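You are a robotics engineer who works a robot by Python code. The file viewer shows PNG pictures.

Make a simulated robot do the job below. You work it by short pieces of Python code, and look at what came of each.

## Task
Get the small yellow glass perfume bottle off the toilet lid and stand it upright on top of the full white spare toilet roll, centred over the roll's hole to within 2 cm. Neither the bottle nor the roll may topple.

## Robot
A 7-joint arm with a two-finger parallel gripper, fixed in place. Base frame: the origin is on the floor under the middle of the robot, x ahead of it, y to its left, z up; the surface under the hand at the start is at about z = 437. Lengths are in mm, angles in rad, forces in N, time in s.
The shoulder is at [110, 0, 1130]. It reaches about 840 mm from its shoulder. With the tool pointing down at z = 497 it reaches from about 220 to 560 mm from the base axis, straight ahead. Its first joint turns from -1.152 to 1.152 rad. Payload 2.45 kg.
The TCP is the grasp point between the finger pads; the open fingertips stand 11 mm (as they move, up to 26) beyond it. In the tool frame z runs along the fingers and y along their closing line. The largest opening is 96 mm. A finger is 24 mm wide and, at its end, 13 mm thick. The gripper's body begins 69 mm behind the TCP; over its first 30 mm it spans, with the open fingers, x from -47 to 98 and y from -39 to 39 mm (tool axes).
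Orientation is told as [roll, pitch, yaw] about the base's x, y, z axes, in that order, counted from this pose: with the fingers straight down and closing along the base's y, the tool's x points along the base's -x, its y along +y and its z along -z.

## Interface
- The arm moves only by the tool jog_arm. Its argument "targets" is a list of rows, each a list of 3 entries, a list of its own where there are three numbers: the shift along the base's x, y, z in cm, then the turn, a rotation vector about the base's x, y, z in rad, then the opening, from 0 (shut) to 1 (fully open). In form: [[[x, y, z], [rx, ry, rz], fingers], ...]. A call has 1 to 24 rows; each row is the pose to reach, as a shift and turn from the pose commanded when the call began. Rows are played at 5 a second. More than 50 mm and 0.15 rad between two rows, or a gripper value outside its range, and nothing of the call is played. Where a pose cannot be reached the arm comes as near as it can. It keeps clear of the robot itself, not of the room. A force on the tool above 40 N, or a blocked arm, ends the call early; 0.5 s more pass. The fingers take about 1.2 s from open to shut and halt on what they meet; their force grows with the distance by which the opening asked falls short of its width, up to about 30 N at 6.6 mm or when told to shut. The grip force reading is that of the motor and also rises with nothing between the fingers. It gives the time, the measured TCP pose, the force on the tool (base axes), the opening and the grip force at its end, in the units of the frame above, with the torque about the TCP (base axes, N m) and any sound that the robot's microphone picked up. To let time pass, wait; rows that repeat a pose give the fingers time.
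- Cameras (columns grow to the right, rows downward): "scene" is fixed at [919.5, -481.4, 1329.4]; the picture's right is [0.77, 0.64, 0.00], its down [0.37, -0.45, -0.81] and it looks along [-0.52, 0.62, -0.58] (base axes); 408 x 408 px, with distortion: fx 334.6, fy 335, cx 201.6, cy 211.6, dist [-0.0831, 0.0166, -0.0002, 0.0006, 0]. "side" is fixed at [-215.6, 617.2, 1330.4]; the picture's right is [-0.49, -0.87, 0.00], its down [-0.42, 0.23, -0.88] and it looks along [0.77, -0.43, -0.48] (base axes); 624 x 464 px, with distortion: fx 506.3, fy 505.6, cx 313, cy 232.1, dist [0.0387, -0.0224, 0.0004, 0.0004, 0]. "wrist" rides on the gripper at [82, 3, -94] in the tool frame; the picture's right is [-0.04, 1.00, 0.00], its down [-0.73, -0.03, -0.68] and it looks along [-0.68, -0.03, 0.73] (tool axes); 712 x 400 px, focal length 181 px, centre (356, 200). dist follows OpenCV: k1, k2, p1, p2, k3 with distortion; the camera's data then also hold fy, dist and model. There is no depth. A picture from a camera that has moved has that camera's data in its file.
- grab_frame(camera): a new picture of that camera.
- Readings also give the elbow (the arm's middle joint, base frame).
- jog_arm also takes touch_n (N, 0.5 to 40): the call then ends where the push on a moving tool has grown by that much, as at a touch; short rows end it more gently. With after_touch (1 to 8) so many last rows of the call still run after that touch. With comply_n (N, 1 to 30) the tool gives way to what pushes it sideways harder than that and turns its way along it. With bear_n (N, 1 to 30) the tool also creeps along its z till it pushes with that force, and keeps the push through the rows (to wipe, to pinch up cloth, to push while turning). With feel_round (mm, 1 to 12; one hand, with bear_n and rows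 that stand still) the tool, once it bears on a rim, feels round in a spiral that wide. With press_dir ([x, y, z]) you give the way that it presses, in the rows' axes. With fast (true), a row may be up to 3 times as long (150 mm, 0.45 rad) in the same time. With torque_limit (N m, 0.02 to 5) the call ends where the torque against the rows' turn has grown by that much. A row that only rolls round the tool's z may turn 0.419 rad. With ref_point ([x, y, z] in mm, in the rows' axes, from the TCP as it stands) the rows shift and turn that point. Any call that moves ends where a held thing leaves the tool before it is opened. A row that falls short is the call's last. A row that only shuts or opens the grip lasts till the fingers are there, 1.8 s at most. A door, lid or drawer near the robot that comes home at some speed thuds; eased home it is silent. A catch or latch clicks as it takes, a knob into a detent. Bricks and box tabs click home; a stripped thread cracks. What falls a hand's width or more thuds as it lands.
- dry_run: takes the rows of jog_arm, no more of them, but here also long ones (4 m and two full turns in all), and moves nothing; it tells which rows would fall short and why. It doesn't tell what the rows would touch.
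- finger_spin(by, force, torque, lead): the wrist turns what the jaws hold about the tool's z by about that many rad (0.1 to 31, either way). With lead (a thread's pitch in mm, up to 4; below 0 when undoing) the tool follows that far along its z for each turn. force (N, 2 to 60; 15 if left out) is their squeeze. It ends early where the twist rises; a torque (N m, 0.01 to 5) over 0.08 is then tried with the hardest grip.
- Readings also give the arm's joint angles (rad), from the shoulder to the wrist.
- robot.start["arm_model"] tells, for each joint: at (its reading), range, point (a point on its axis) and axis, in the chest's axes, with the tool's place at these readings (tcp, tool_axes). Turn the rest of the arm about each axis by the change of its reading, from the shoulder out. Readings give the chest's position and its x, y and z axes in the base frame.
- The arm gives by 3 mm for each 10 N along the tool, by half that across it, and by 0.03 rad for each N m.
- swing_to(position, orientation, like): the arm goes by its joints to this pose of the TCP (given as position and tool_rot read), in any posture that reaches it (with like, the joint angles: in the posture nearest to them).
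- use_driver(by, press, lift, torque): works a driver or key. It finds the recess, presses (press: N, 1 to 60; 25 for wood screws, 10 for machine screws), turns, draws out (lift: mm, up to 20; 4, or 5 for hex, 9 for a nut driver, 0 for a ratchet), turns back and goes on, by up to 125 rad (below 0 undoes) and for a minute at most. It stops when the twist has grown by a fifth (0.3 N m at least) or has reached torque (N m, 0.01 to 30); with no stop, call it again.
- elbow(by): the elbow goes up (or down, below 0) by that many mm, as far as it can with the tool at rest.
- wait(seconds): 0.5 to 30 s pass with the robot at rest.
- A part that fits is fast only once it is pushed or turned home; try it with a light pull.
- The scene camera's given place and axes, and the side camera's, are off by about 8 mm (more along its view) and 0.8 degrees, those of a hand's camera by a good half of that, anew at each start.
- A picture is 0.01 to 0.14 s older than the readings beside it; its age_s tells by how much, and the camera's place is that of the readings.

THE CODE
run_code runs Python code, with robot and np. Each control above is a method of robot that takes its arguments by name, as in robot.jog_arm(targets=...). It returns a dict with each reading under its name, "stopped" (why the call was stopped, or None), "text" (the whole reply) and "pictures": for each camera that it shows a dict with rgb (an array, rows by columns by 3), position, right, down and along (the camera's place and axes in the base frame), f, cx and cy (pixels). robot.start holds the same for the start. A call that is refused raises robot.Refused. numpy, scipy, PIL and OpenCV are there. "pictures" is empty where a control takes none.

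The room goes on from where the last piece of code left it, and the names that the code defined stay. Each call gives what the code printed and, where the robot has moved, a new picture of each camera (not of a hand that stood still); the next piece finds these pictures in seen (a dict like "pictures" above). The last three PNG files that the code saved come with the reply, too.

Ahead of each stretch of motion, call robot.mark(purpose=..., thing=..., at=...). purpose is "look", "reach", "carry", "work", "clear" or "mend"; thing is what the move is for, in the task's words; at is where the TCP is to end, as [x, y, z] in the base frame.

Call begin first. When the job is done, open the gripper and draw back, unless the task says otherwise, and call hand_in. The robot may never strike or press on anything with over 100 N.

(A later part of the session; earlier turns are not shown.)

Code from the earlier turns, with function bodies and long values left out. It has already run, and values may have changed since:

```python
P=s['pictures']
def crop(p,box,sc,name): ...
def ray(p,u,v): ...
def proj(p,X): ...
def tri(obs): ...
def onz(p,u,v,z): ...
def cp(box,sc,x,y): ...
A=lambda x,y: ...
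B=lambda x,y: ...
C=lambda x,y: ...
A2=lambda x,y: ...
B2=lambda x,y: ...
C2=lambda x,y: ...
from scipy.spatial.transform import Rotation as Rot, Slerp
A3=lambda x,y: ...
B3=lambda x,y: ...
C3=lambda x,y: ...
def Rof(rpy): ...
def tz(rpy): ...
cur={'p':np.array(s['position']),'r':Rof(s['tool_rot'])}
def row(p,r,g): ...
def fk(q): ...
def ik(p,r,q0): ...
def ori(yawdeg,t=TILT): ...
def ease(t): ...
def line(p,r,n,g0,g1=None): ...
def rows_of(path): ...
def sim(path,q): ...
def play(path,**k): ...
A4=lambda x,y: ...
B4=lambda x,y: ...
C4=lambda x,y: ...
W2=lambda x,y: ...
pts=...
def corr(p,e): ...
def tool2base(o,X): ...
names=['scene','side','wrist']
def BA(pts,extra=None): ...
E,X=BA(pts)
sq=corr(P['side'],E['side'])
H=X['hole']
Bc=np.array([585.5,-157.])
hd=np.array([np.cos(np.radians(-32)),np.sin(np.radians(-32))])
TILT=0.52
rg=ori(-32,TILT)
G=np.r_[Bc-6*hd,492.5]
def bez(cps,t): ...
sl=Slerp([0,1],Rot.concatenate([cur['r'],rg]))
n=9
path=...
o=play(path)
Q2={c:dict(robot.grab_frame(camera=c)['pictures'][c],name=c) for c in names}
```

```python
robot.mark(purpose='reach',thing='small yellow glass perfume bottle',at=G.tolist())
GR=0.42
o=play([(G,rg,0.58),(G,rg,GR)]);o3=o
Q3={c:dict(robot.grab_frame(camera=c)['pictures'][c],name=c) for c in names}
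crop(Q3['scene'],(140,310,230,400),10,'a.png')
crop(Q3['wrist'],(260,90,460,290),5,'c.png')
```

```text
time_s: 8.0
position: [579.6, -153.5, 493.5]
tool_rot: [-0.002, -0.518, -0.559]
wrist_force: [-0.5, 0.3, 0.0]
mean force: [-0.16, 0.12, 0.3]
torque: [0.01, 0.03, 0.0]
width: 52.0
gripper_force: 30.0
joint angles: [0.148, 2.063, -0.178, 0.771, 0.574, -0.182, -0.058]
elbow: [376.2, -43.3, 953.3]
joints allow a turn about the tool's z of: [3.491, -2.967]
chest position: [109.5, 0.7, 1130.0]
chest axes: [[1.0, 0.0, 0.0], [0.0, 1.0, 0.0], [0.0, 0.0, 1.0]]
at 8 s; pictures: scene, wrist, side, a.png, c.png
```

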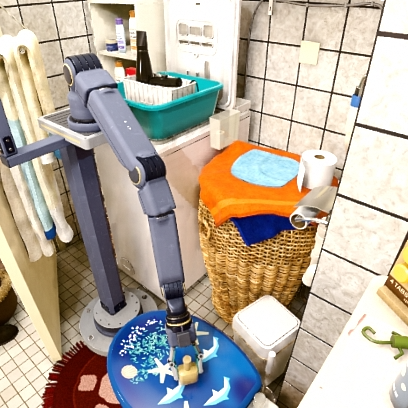

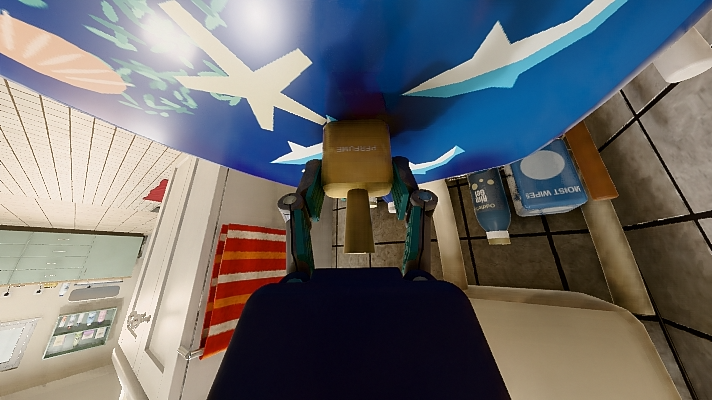

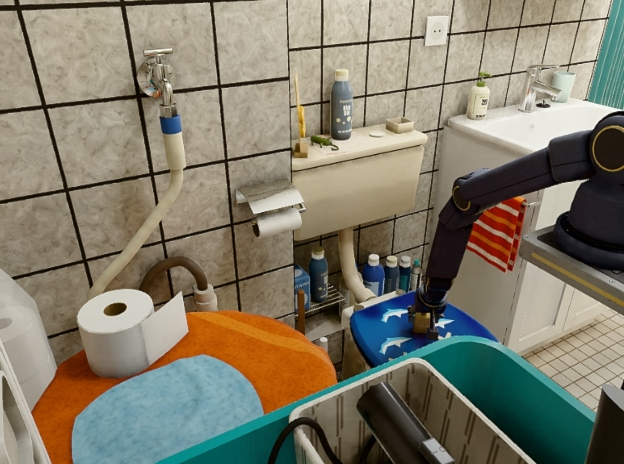

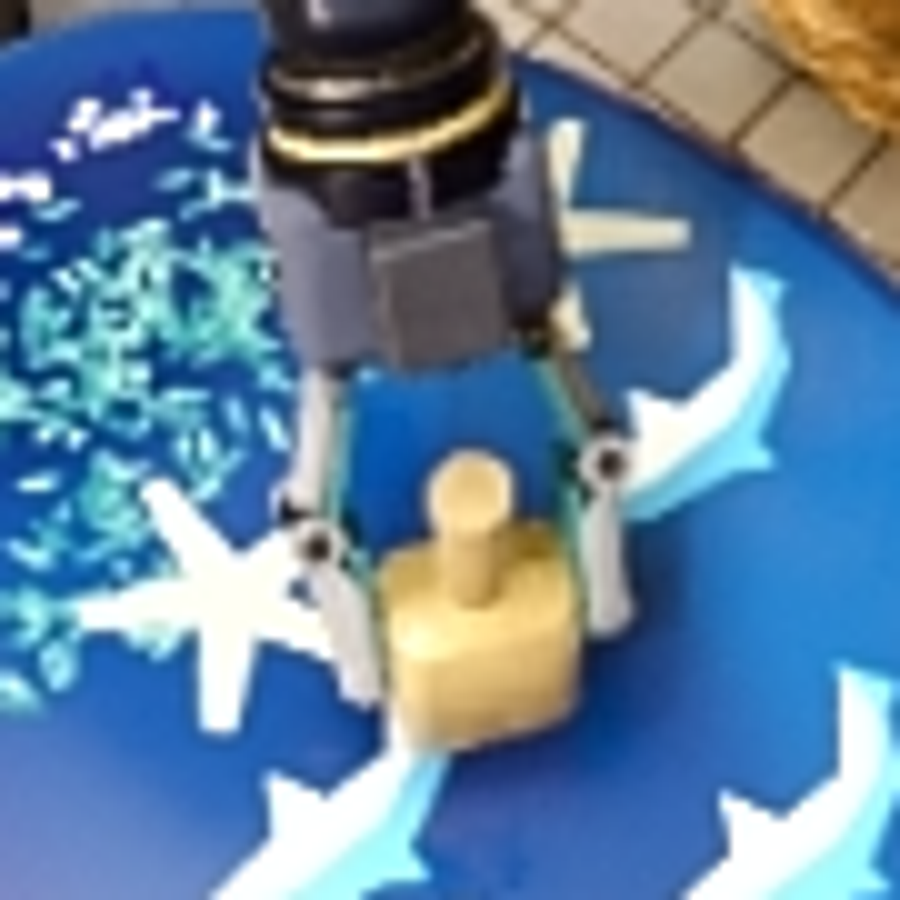

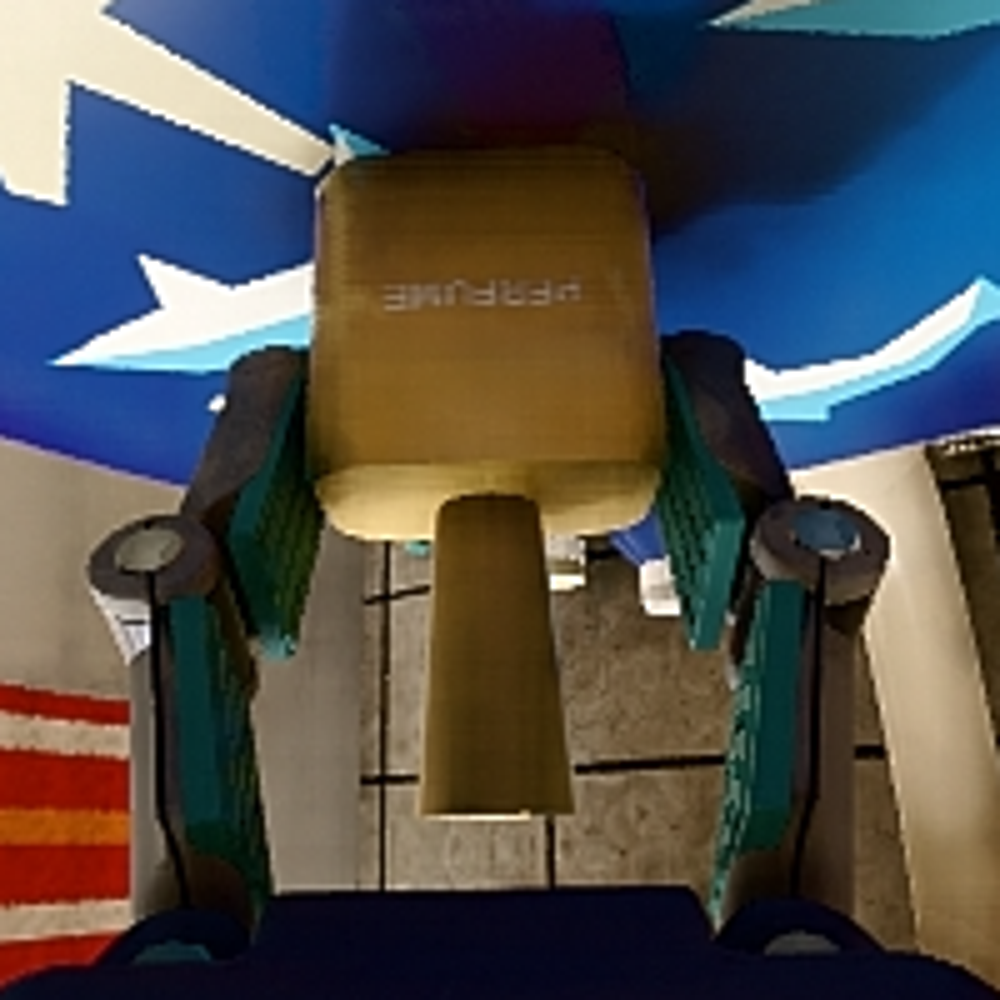

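```python
YP=52.5;hp=np.array([np.cos(np.radians(YP)),np.sin(np.radians(YP))])
L=np.r_[H[:2]-6*hp,808+55.]
PP=np.r_[L[:2]-15*hp,L[2]+45]
cps=[G,G+[-25,10,300],[470,100,990],PP]
ts=np.linspace(0,1,400);cv=np.array([bez(cps,t) for t in ts]);sa=np.r_[0,np.cumsum(np.linalg.norm(np.diff(cv,axis=0),axis=1))]
n=24
v=np.minimum(1,np.minimum((np.arange(n)+0.7)/4,(n-np.arange(n)-0.4)/3.5));sk=np.cumsum(v)/v.sum()*sa[-1]
print(sa[-1],np.diff(np.r_[0,sk]).round())
az=lambda p:np.degrees(np.arctan2(p[1],p[0]-110))
path=[]
for d in sk:
    p=bez(cps,np.interp(d,sa,ts))
    yw=az(p)+(-32-az(G))*(1-ease(min(1,d/350)))+(YP-az(PP))*d/sa[-1]
    path.append((p,ori(yw,TILT),GR))
sim(path,o['joint angles'])
print(max((b[1]*a[1].inv()).magnitude() for a,b in zip(path,path[1:])))
print(robot.dry_run(targets=rows_of(path))['text'])
```

```text
960.5665757221171 [ 8. 20. 32. 43. 47. 47. 47. 47. 47. 47. 47. 47. 47. 47. 47. 47. 47. 47.
 47. 47. 47. 35. 21.  8.]
[ 580. -153.  501.] [ 0.168  2.024 -0.143  0.83   0.525 -0.21  -0.056] 0.0
[ 578. -152.  520.] [ 0.191  1.931 -0.09   0.977  0.448 -0.274 -0.048] 0.0
[ 575. -149.  551.] [ 0.215  1.805 -0.044  1.169  0.368 -0.348 -0.04 ] 0.0
[ 569. -141.  594.] [ 0.236  1.656 -0.009  1.386  0.29  -0.422 -0.039] 0.0
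[ 563. -128.  638.] [ 0.246  1.51   0.015  1.584  0.221 -0.476 -0.05 ] 0.0
[ 556. -110.  681.] [ 0.244  1.374  0.033  1.754  0.164 -0.511 -0.069] 0.0
[549. -88. 721.] [ 0.229  1.246  0.05   1.9    0.121 -0.528 -0.093] 0.0
[542. -61. 759.] [ 0.198  1.126  0.066  2.023  0.095 -0.528 -0.119] 0.0
[535. -30. 793.] [ 0.149  1.013  0.083  2.121  0.092 -0.512 -0.143] 0.0
[528.   5. 823.] [ 0.08   0.909  0.098  2.193  0.112 -0.481 -0.164] 0.0
[523.  43. 849.] [-1.000e-03  8.190e-01  1.120e-01  2.237e+00  1.380e-01 -4.350e-01
 -1.880e-01] 0.0
[518.  84. 871.] [-0.093  0.745  0.121  2.252  0.167 -0.377 -0.214] 0.0
[515. 127. 889.] [-0.195  0.691  0.122  2.238  0.199 -0.31  -0.24 ] 0.0
[513. 171. 903.] [-0.306  0.659  0.109  2.196  0.23  -0.238 -0.264] 0.0
[512. 217. 914.] [-0.424  0.651  0.082  2.128  0.256 -0.162 -0.282] 0.0
[512. 263. 921.] [-0.542  0.666  0.044  2.037  0.274 -0.084 -0.288] 0.0
[513. 309. 925.] [-0.652  0.702  0.002  1.923  0.281 -0.004 -0.282] 0.0
[515. 356. 927.] [-0.748  0.758 -0.038  1.788  0.28   0.079 -0.265] 0.0
[519. 403. 926.] [-0.827  0.831 -0.072  1.629  0.273  0.168 -0.241] 0.0
[523. 449. 923.] [-0.891  0.923 -0.101  1.443  0.263  0.266 -0.21 ] 0.0
[528. 495. 918.] [-0.938  1.037 -0.127  1.217  0.25   0.379 -0.174] 0.0
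[532. 529. 913.] [-0.964  1.144 -0.145  1.007  0.24   0.483 -0.141] 0.0
[535. 550. 909.] [-0.974  1.225 -0.157  0.846  0.233  0.562 -0.116] 0.0
[536. 558. 908.] [-0.976  1.261 -0.162  0.774  0.23   0.598 -0.105] 0.0
0.10081566998502398
every row is in reach
at 8 s; pictures: scene, wrist, side
```

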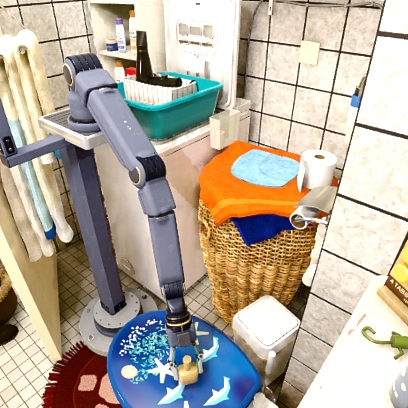

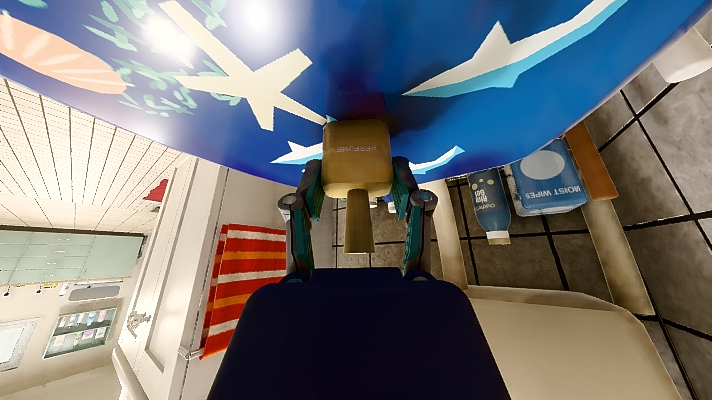

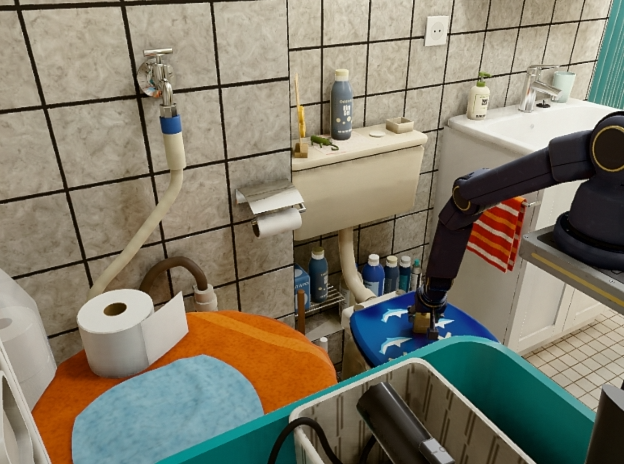

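```python
robot.mark(purpose='carry',thing='small yellow glass perfume bottle',at=L.tolist())
o=play(path);o4=o
Q4={c:dict(robot.grab_frame(camera=c)['pictures'][c],name=c) for c in names}
crop(Q4['scene'],(275,95,365,185),10,'a.png')
crop(Q4['side'],(50,190,210,350),6,'b.png')
crop(Q4['wrist'],(260,20,460,270),5,'c.png')
```

```text
time_s: 13.3
position: [534.9, 557.0, 908.1]
tool_rot: [-0.002, -0.518, 0.916]
wrist_force: [0.3, 0.9, -0.8]
torque: [0.0, -0.01, 0.02]
width: 52.0
gripper_force: 29.5
joint angles: [-0.988, 1.264, -0.183, 0.777, 0.25, 0.597, -0.106]
elbow: [287.4, 260.5, 1201.0]
joints allow a turn about the tool's z of: [3.316, -3.316]
chest position: [109.5, 0.7, 1130.0]
chest axes: [[1.0, 0.0, 0.0], [0.0, 1.0, 0.0], [0.0, 0.0, 1.0]]
at 13 s; pictures: scene, wrist, side, a.png, b.png, c.png
```

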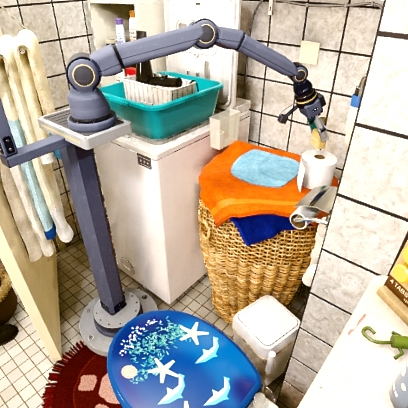

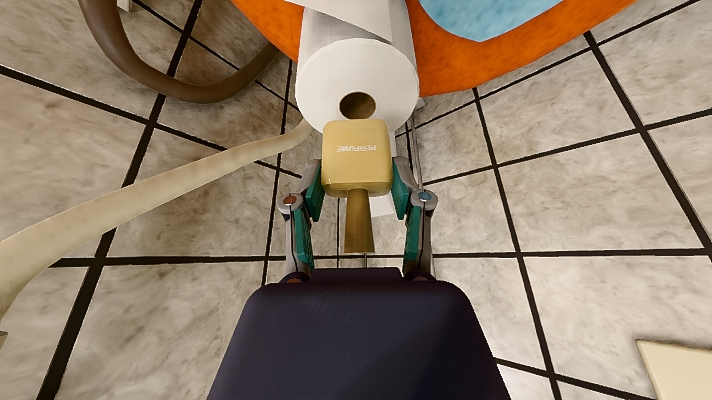

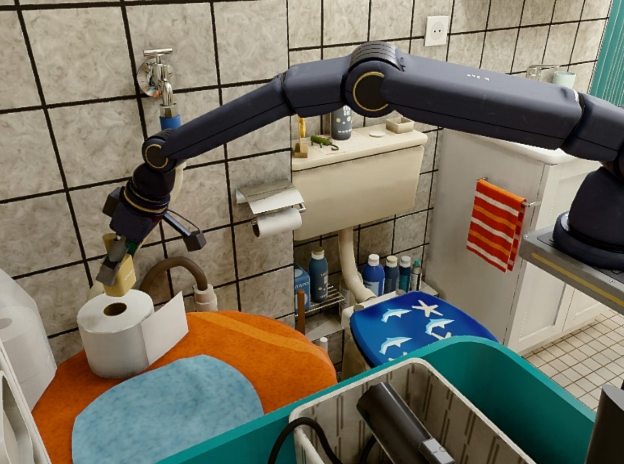

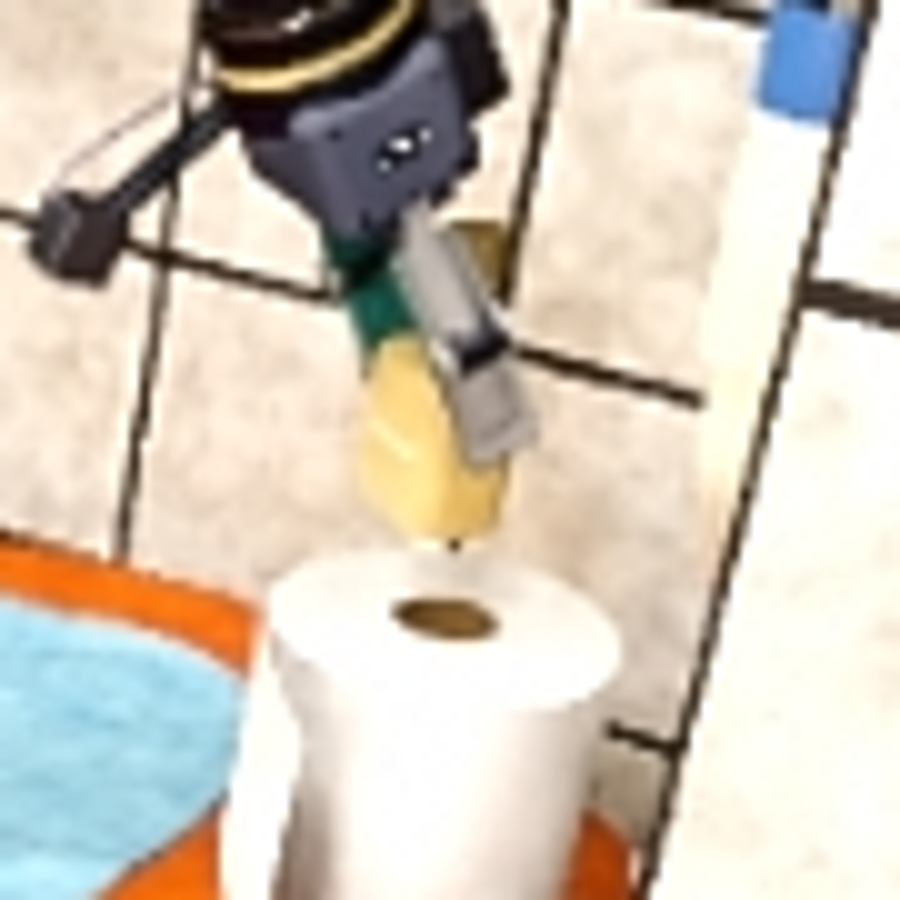

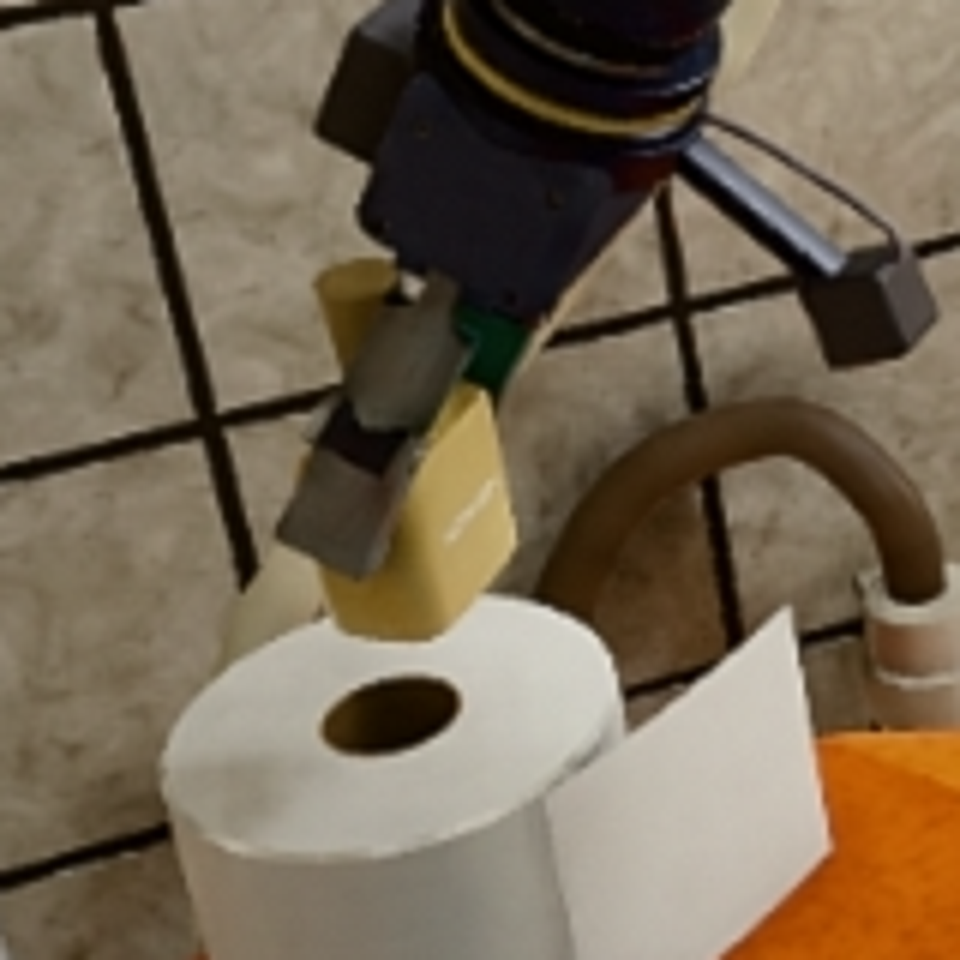

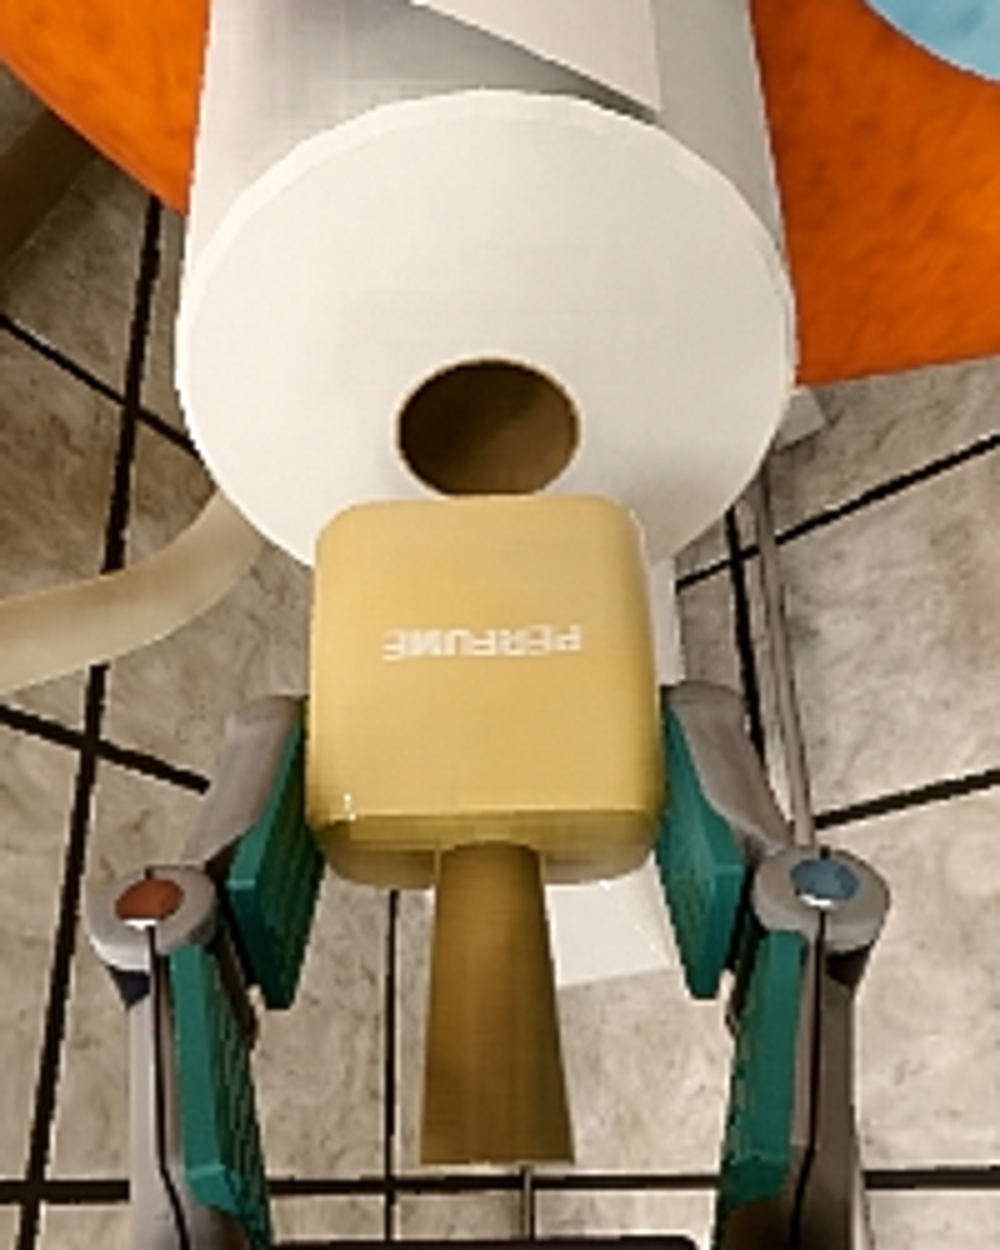

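```python
W4=lambda x,y:(Q4['wrist'],*cp((260,20),5,x,y))
B5=lambda x,y:(Q4['side'],*cp((50,190),6,x,y))
A5=lambda x,y:(Q4['scene'],*cp((275,95),10,x,y))
W3=lambda x,y:(Q2['wrist'],*cp((260,90),5,x,y))
w4=corr(Q4['wrist'],E['wrist'])
def circ(pp):
    pp=np.array(pp)[:,:2];c=np.linalg.lstsq(np.c_[2*pp,np.ones(len(pp))],(pp**2).sum(1),rcond=None)[0]
    return c[:2],np.sqrt(c[2]+c[:2]@c[:2])
rim=[(397,432),(581,428),(490,358),(425,380),(555,380),(425,482),(555,478)]
c,r=circ([onz(w4,*W4(*q)[1:],808) for q in rim]);print(c,r)
uv=proj(w4,np.r_[c,808])[0]
pts2={k:list(v) for k,v in pts.items()}
pts2['hole'].append((Q4['wrist'],*uv))
pts2['d2tip'].append(W3(703,30));pts2['d1tip'].append(W3(53,365));pts2['d1fin'].append(W3(138,258));pts2['cap2'].append(W3(499,815))
pts2['cap3']=[W4(497,1163),B5(356,282),A5(472,232)]
E2,X2=BA(pts2)
for k in('hole','cap2','cap3','d2tip'):print(k,X2[k])
print('cap predicted by arm',cur['p']+(cur['r']*rg.inv()).apply(X2['cap2']-G))
# tilt of the roll's top, from its silhouette edges in two views
def edge_n(p,a,b): return np.cross(ray(p,*a)[1],ray(p,*b)[1])
w4=corr(Q4['wrist'],E2['wrist']);sq=corr(P['side'],E2['side'])
N=np.array([edge_n(w4,W4(209,0)[1:],W4(178,320)[1:]),edge_n(w4,W4(749,0)[1:],W4(793,290)[1:]),edge_n(sq,B2(108,330)[1:],B2(168,560)[1:])]);N/=np.linalg.norm(N,axis=1)[:,None]
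print('roll axis',np.linalg.svd(N)[2][-1])
```

```text
[550.04678427 579.20216431] 18.349656777526224
rms 0.46605160722247674 {'scene': (array([-3.3,  2.5,  6.4]), array([-0.06, -0.44,  0.02])), 'side': (array([-2.4,  0.8,  0.7]), array([ 0.1 , -0.02,  0.44])), 'wrist': (array([-1. ,  2.6, -5.5]), array([-0.35, -0.13, -0.  ]))} [15.09837477 48.74334054 11.11969237]
hole [548.1 576.8 808. ]
cap2 [ 583.1 -155.3  533.5]
cap3 [536.8 561.3 948.4]
d2tip [ 569.9 -112.2  437.6]
cap predicted by arm [537.94637522 560.4736868  949.        ]
roll axis [-0.00746    -0.00812541  0.99993916]
at 13 s; pictures: none, as the robot has not moved
```

```python
p0=cur['p'].copy();rp=cur['r']
L=np.r_[p0[:2]+[10.6,15.9],863.]
path=[]
for fr,z in [(0.15,905),(0.35,902),(0.53,898.5),(0.7,895),(0.83,891),(0.93,886.5),(1,882),(1,877),(1,872.5),(1,869),(1,866.5),(1,865),(1,864),(1,863),(1,862),(1,861),(1,860),(1,859)]:
    path.append((np.r_[p0[:2]+(L[:2]-p0[:2])*fr,z],rp,GR))
print(robot.dry_run(targets=rows_of(path))['text'])
robot.mark(purpose='carry',thing='small yellow glass perfume bottle',at=L.tolist())
o=play(path,touch_n=2.0);o5=o
Q5={c:dict(robot.grab_frame(camera=c)['pictures'][c],name=c) for c in names}
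crop(Q5['scene'],(275,95,365,185),10,'a.png')
crop(Q5['side'],(60,235,180,355),8,'b.png')
crop(Q5['wrist'],(260,70,460,270),5,'c.png')
```

```text
every row is in reach
time_s: 17.1
position: [546.5, 574.0, 863.4]
tool_rot: [-0.001, -0.517, 0.913]
wrist_force: [-0.1, 0.6, 0.3]
torque: [-0.01, 0.01, -0.03]
width: 52.0
gripper_force: 29.7
joint angles: [-0.96, 1.51, -0.201, 0.4, 0.237, 0.721, -0.047]
elbow: [300.0, 262.9, 1121.5]
joints allow a turn about the tool's z of: [3.142, -3.142]
chest position: [109.5, 0.7, 1130.0]
chest axes: [[1.0, 0.0, 0.0], [0.0, 1.0, 0.0], [0.0, 0.0, 1.0]]
stopped in row 16: the force on the tool changed by as much as was asked; the commanded pose now lies on the row's line, as far along as the tool got
at 17 s; pictures: scene, wrist, side, a.png, b.png, c.png
```

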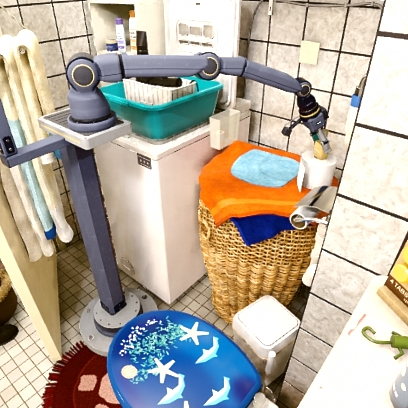

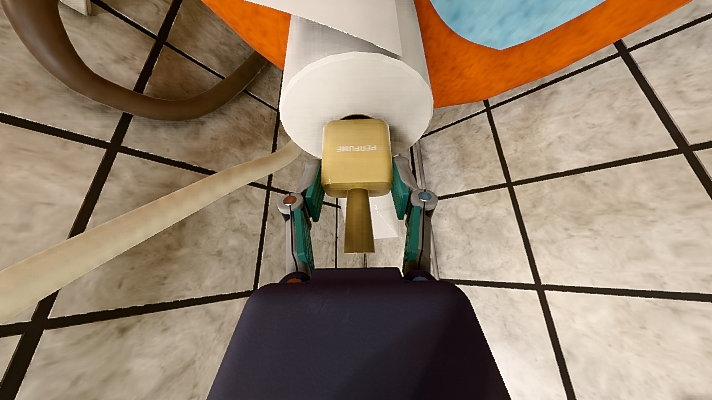

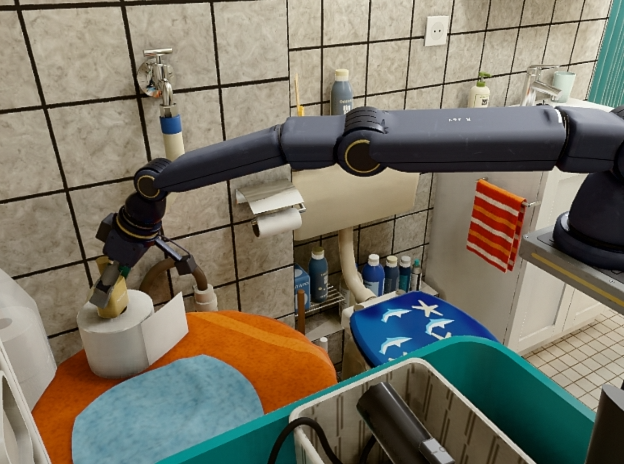

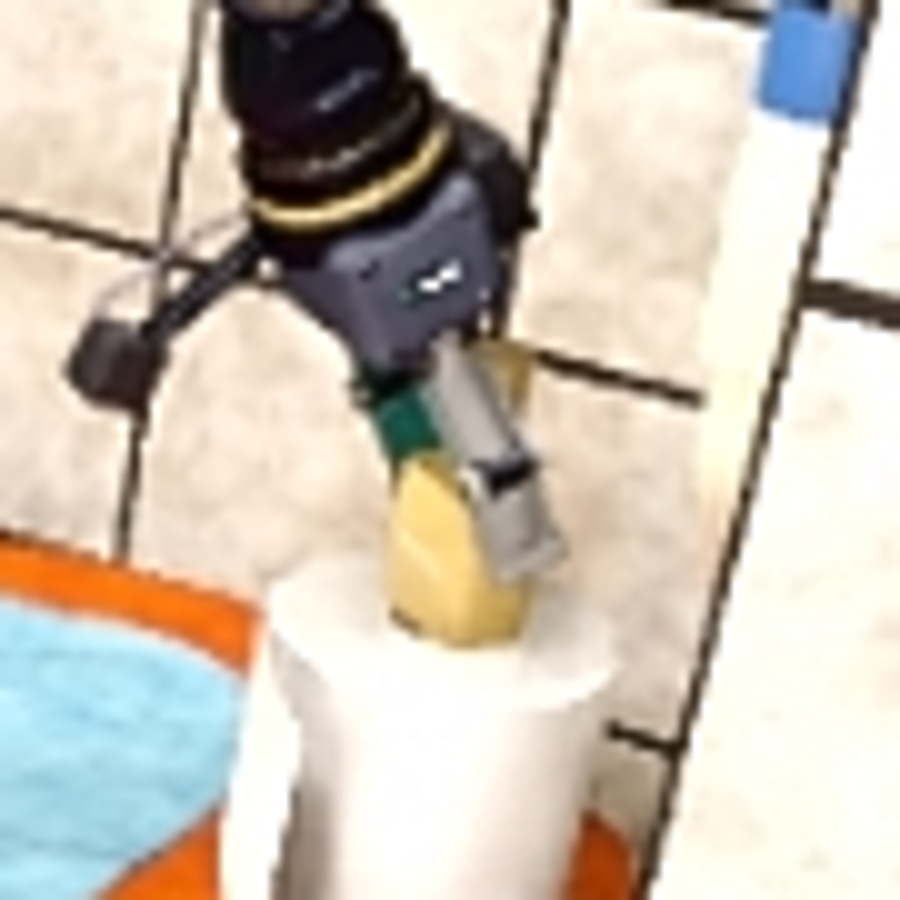

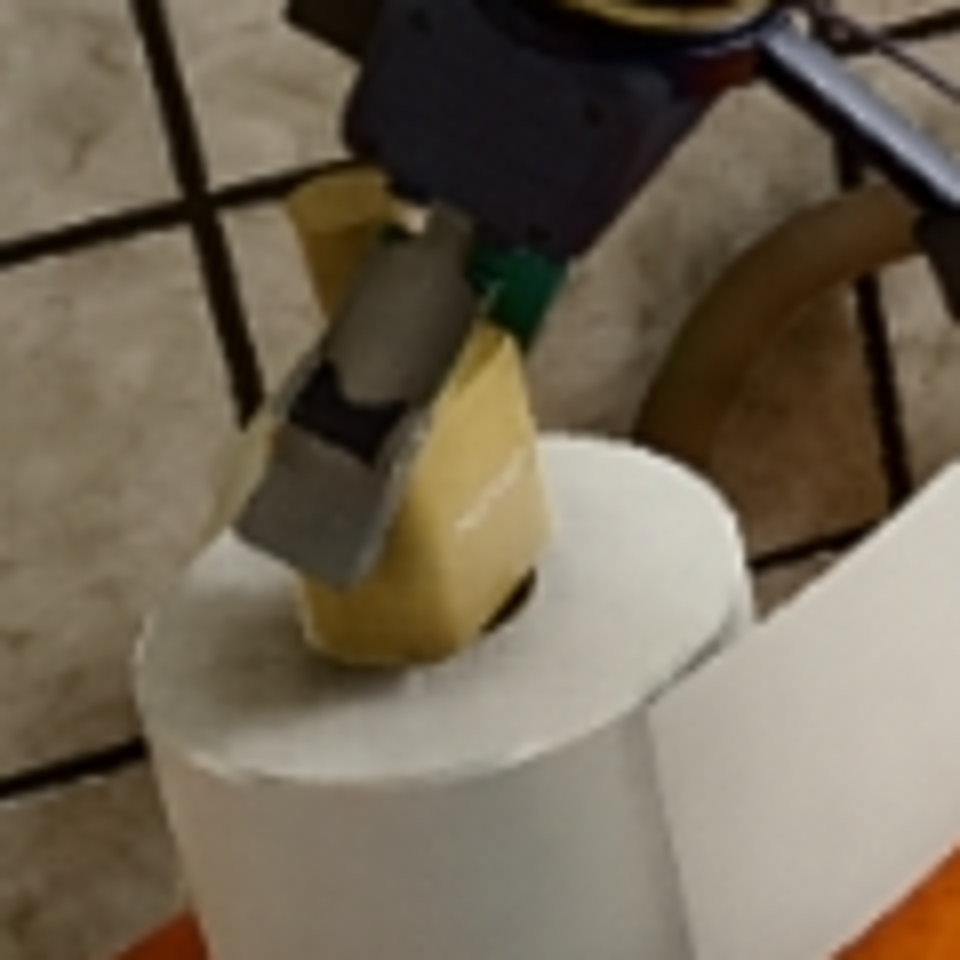

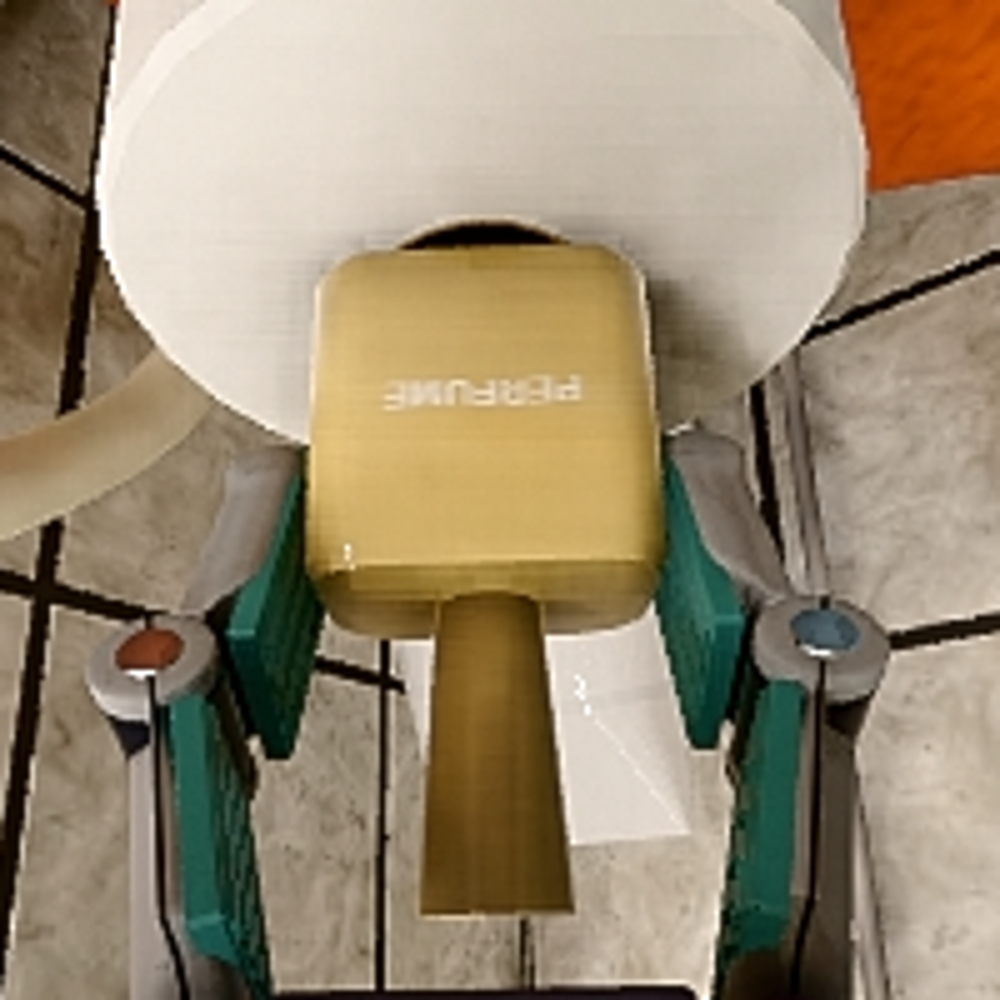

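```python
p0=cur['p'].copy();rp=cur['r'];u=rp.apply([0,0,-1.])
end=p0-140*u
path=[(p0,rp,0.62),(p0,rp,0.8)]+line(end,rp,8,0.8,1.0)
print(robot.dry_run(targets=rows_of(path))['text'])
robot.mark(purpose='clear',thing='small yellow glass perfume bottle',at=end.tolist())
o=play(path)
Q6={c:dict(robot.grab_frame(camera=c)['pictures'][c],name=c) for c in names}
crop(Q6['scene'],(275,95,365,185),10,'a.png')
crop(Q6['side'],(60,235,180,355),8,'b.png')
crop(Q6['wrist'],(300,50,420,170),8,'c.png')
```

```text
every row is in reach
time_s: 20.5
position: [505.0, 519.0, 986.2]
tool_rot: [-0.001, -0.523, 0.913]
wrist_force: [0.3, -0.2, 0.0]
torque: [0.02, -0.02, -0.03]
width: 96.1
gripper_force: 0.1
joint angles: [-0.99, 0.93, -0.124, 1.18, 0.171, 0.518, -0.098]
elbow: [265.0, 227.2, 1300.2]
joints allow a turn about the tool's z of: [3.316, -3.665]
chest position: [109.5, 0.7, 1130.0]
chest axes: [[1.0, 0.0, 0.0], [0.0, 1.0, 0.0], [0.0, 0.0, 1.0]]
at 20 s; pictures: scene, wrist, side, a.png, b.png, c.png
```

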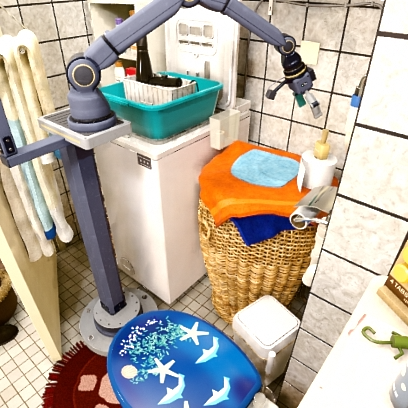

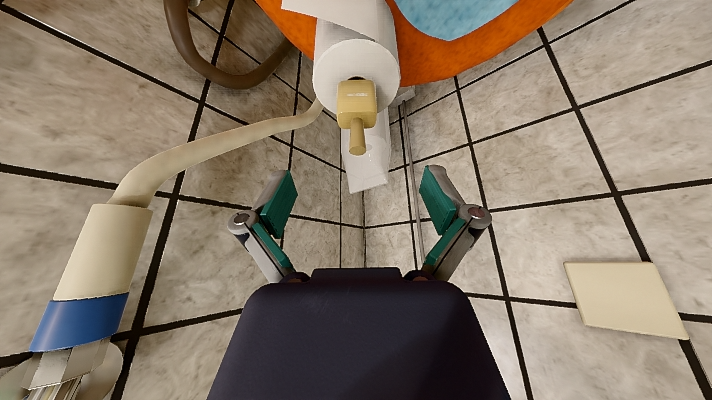

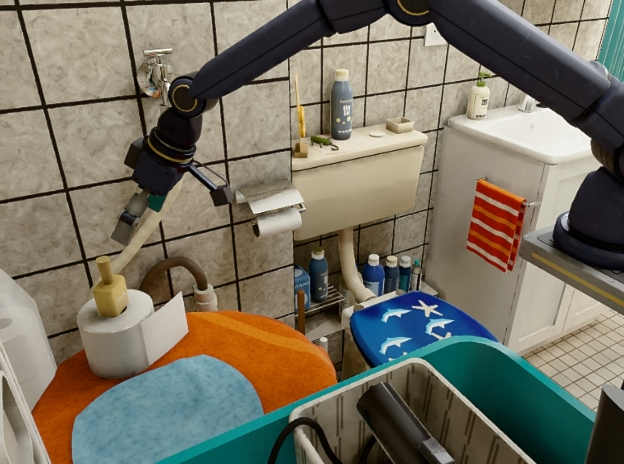

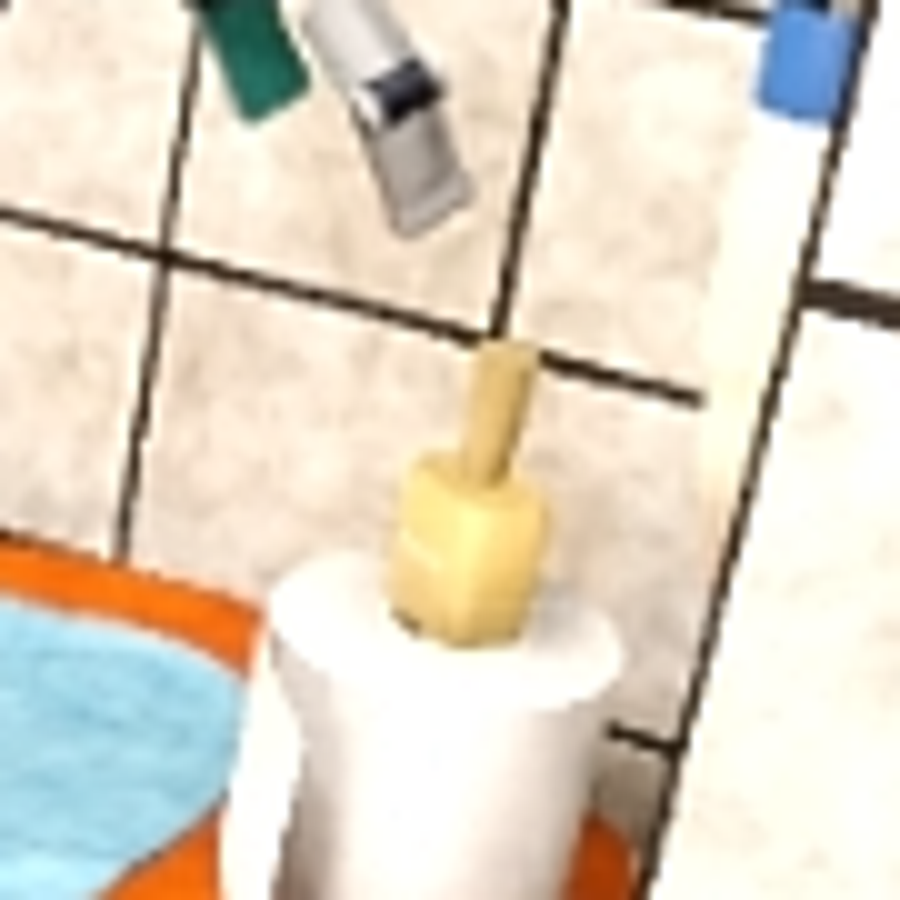

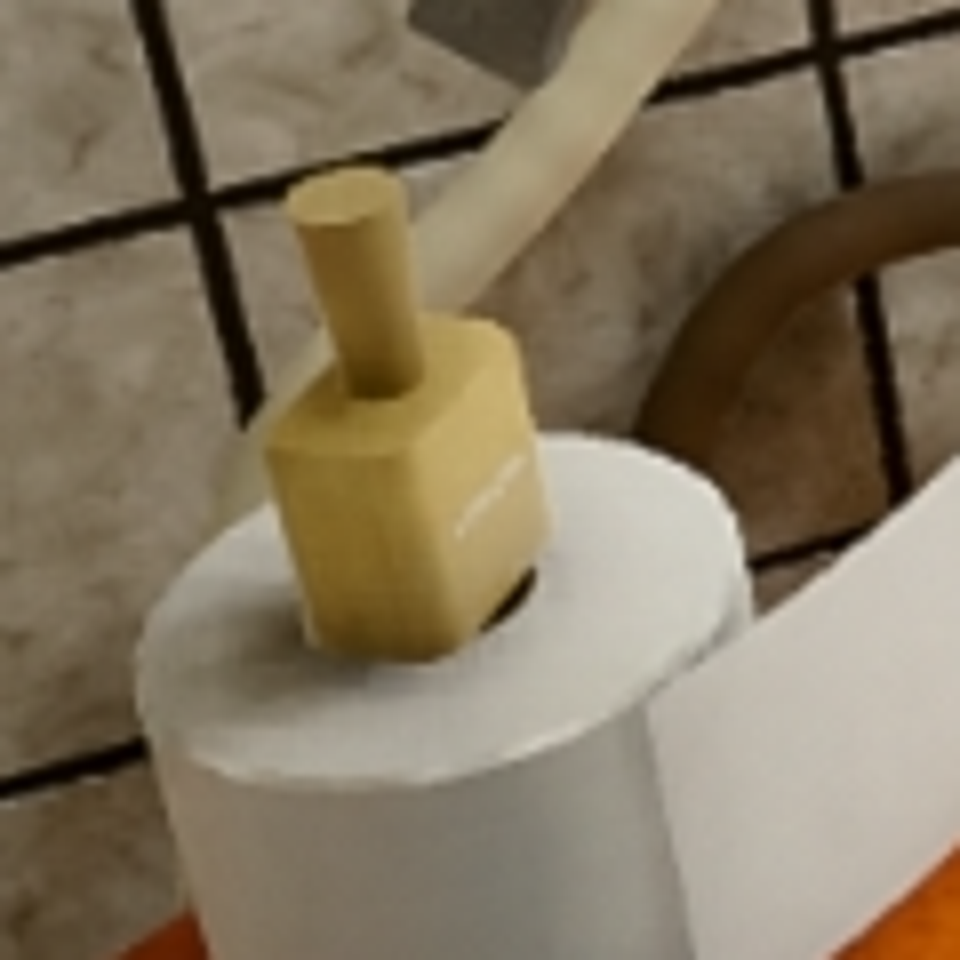

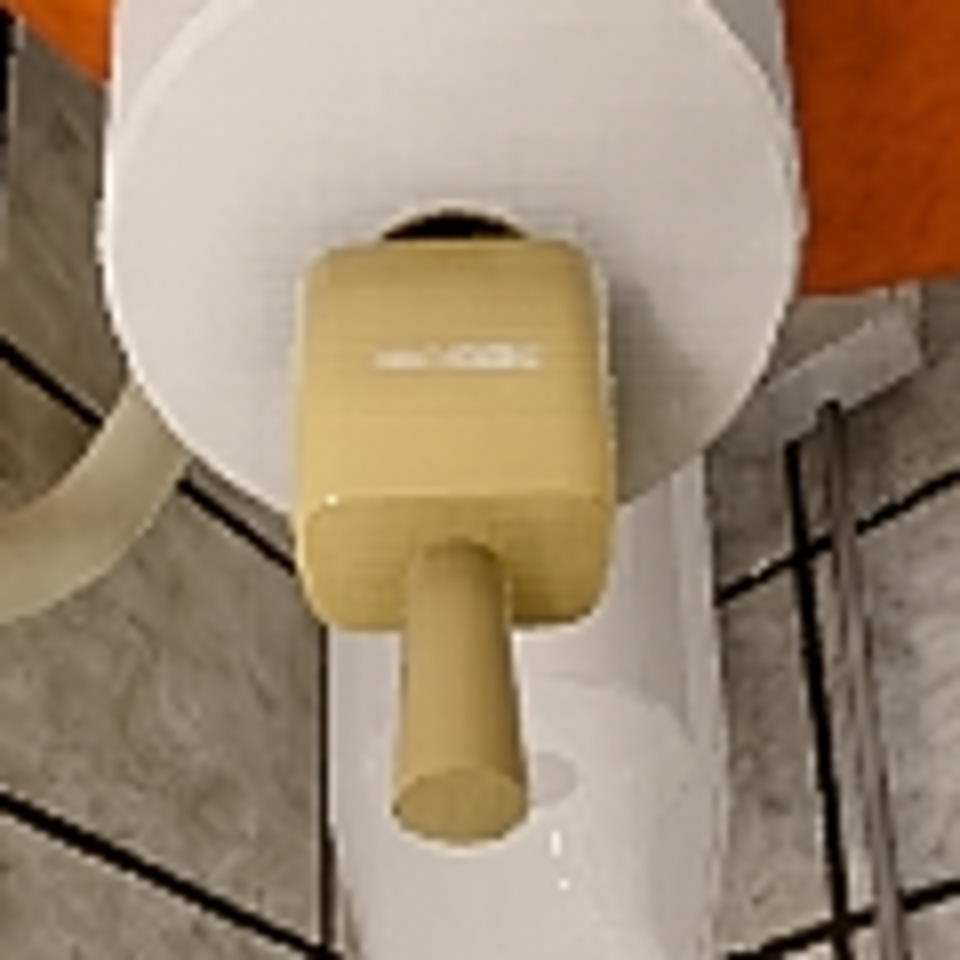

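```python
cap=tri([(corr(Q6['scene'],E2['scene']),*cp((275,95),10,505,352)),(corr(Q6['side'],E2['side']),*cp((60,235),8,342,196)),(corr(Q6['wrist'],E2['wrist']),*cp((300,50),8,461,805))])
print(cap,'offset from hole',cap[0]-X2['hole'])
crop(robot.grab_frame(camera='side')['pictures']['side'],(60,235,180,355),8,'b.png')
```

```text
(array([549.7, 577. , 905.8]), [0.3, 0.3, 0.4]) offset from hole [ 1.6  0.2 97.8]
at 20 s; pictures: b.png
```

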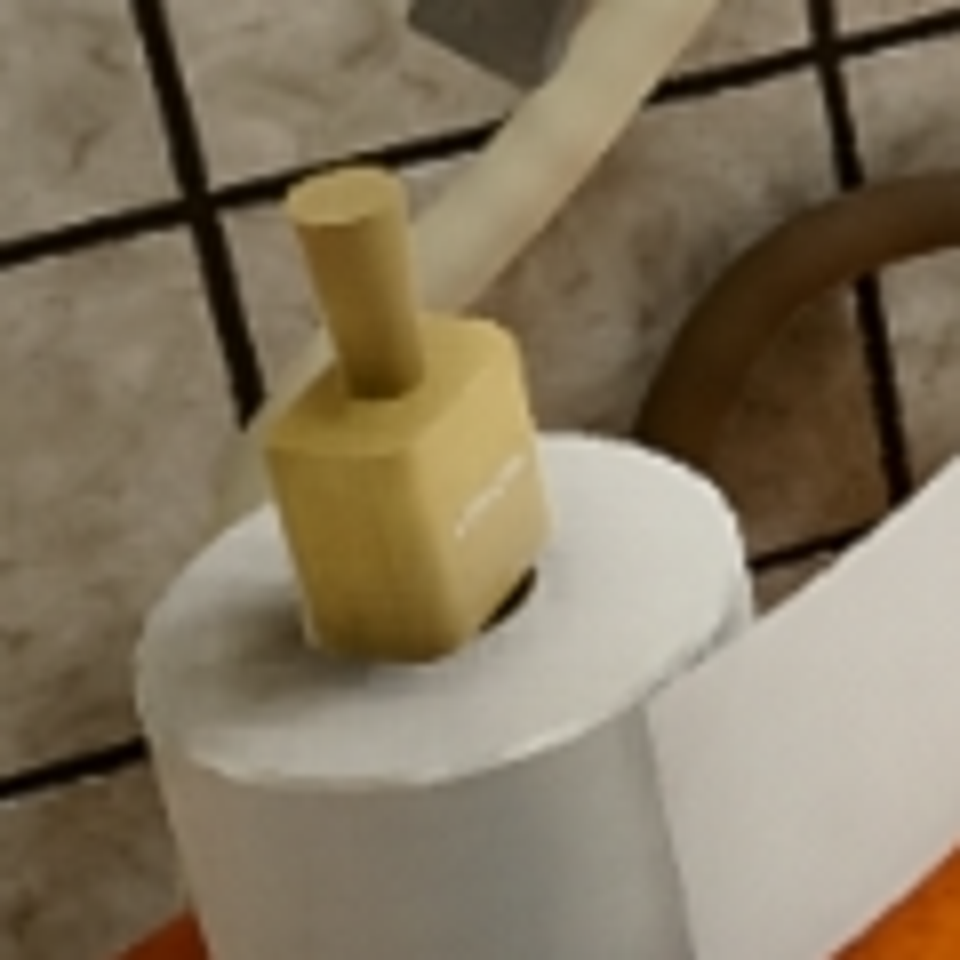

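Request:
hand_in()

```text
Handed in.
```

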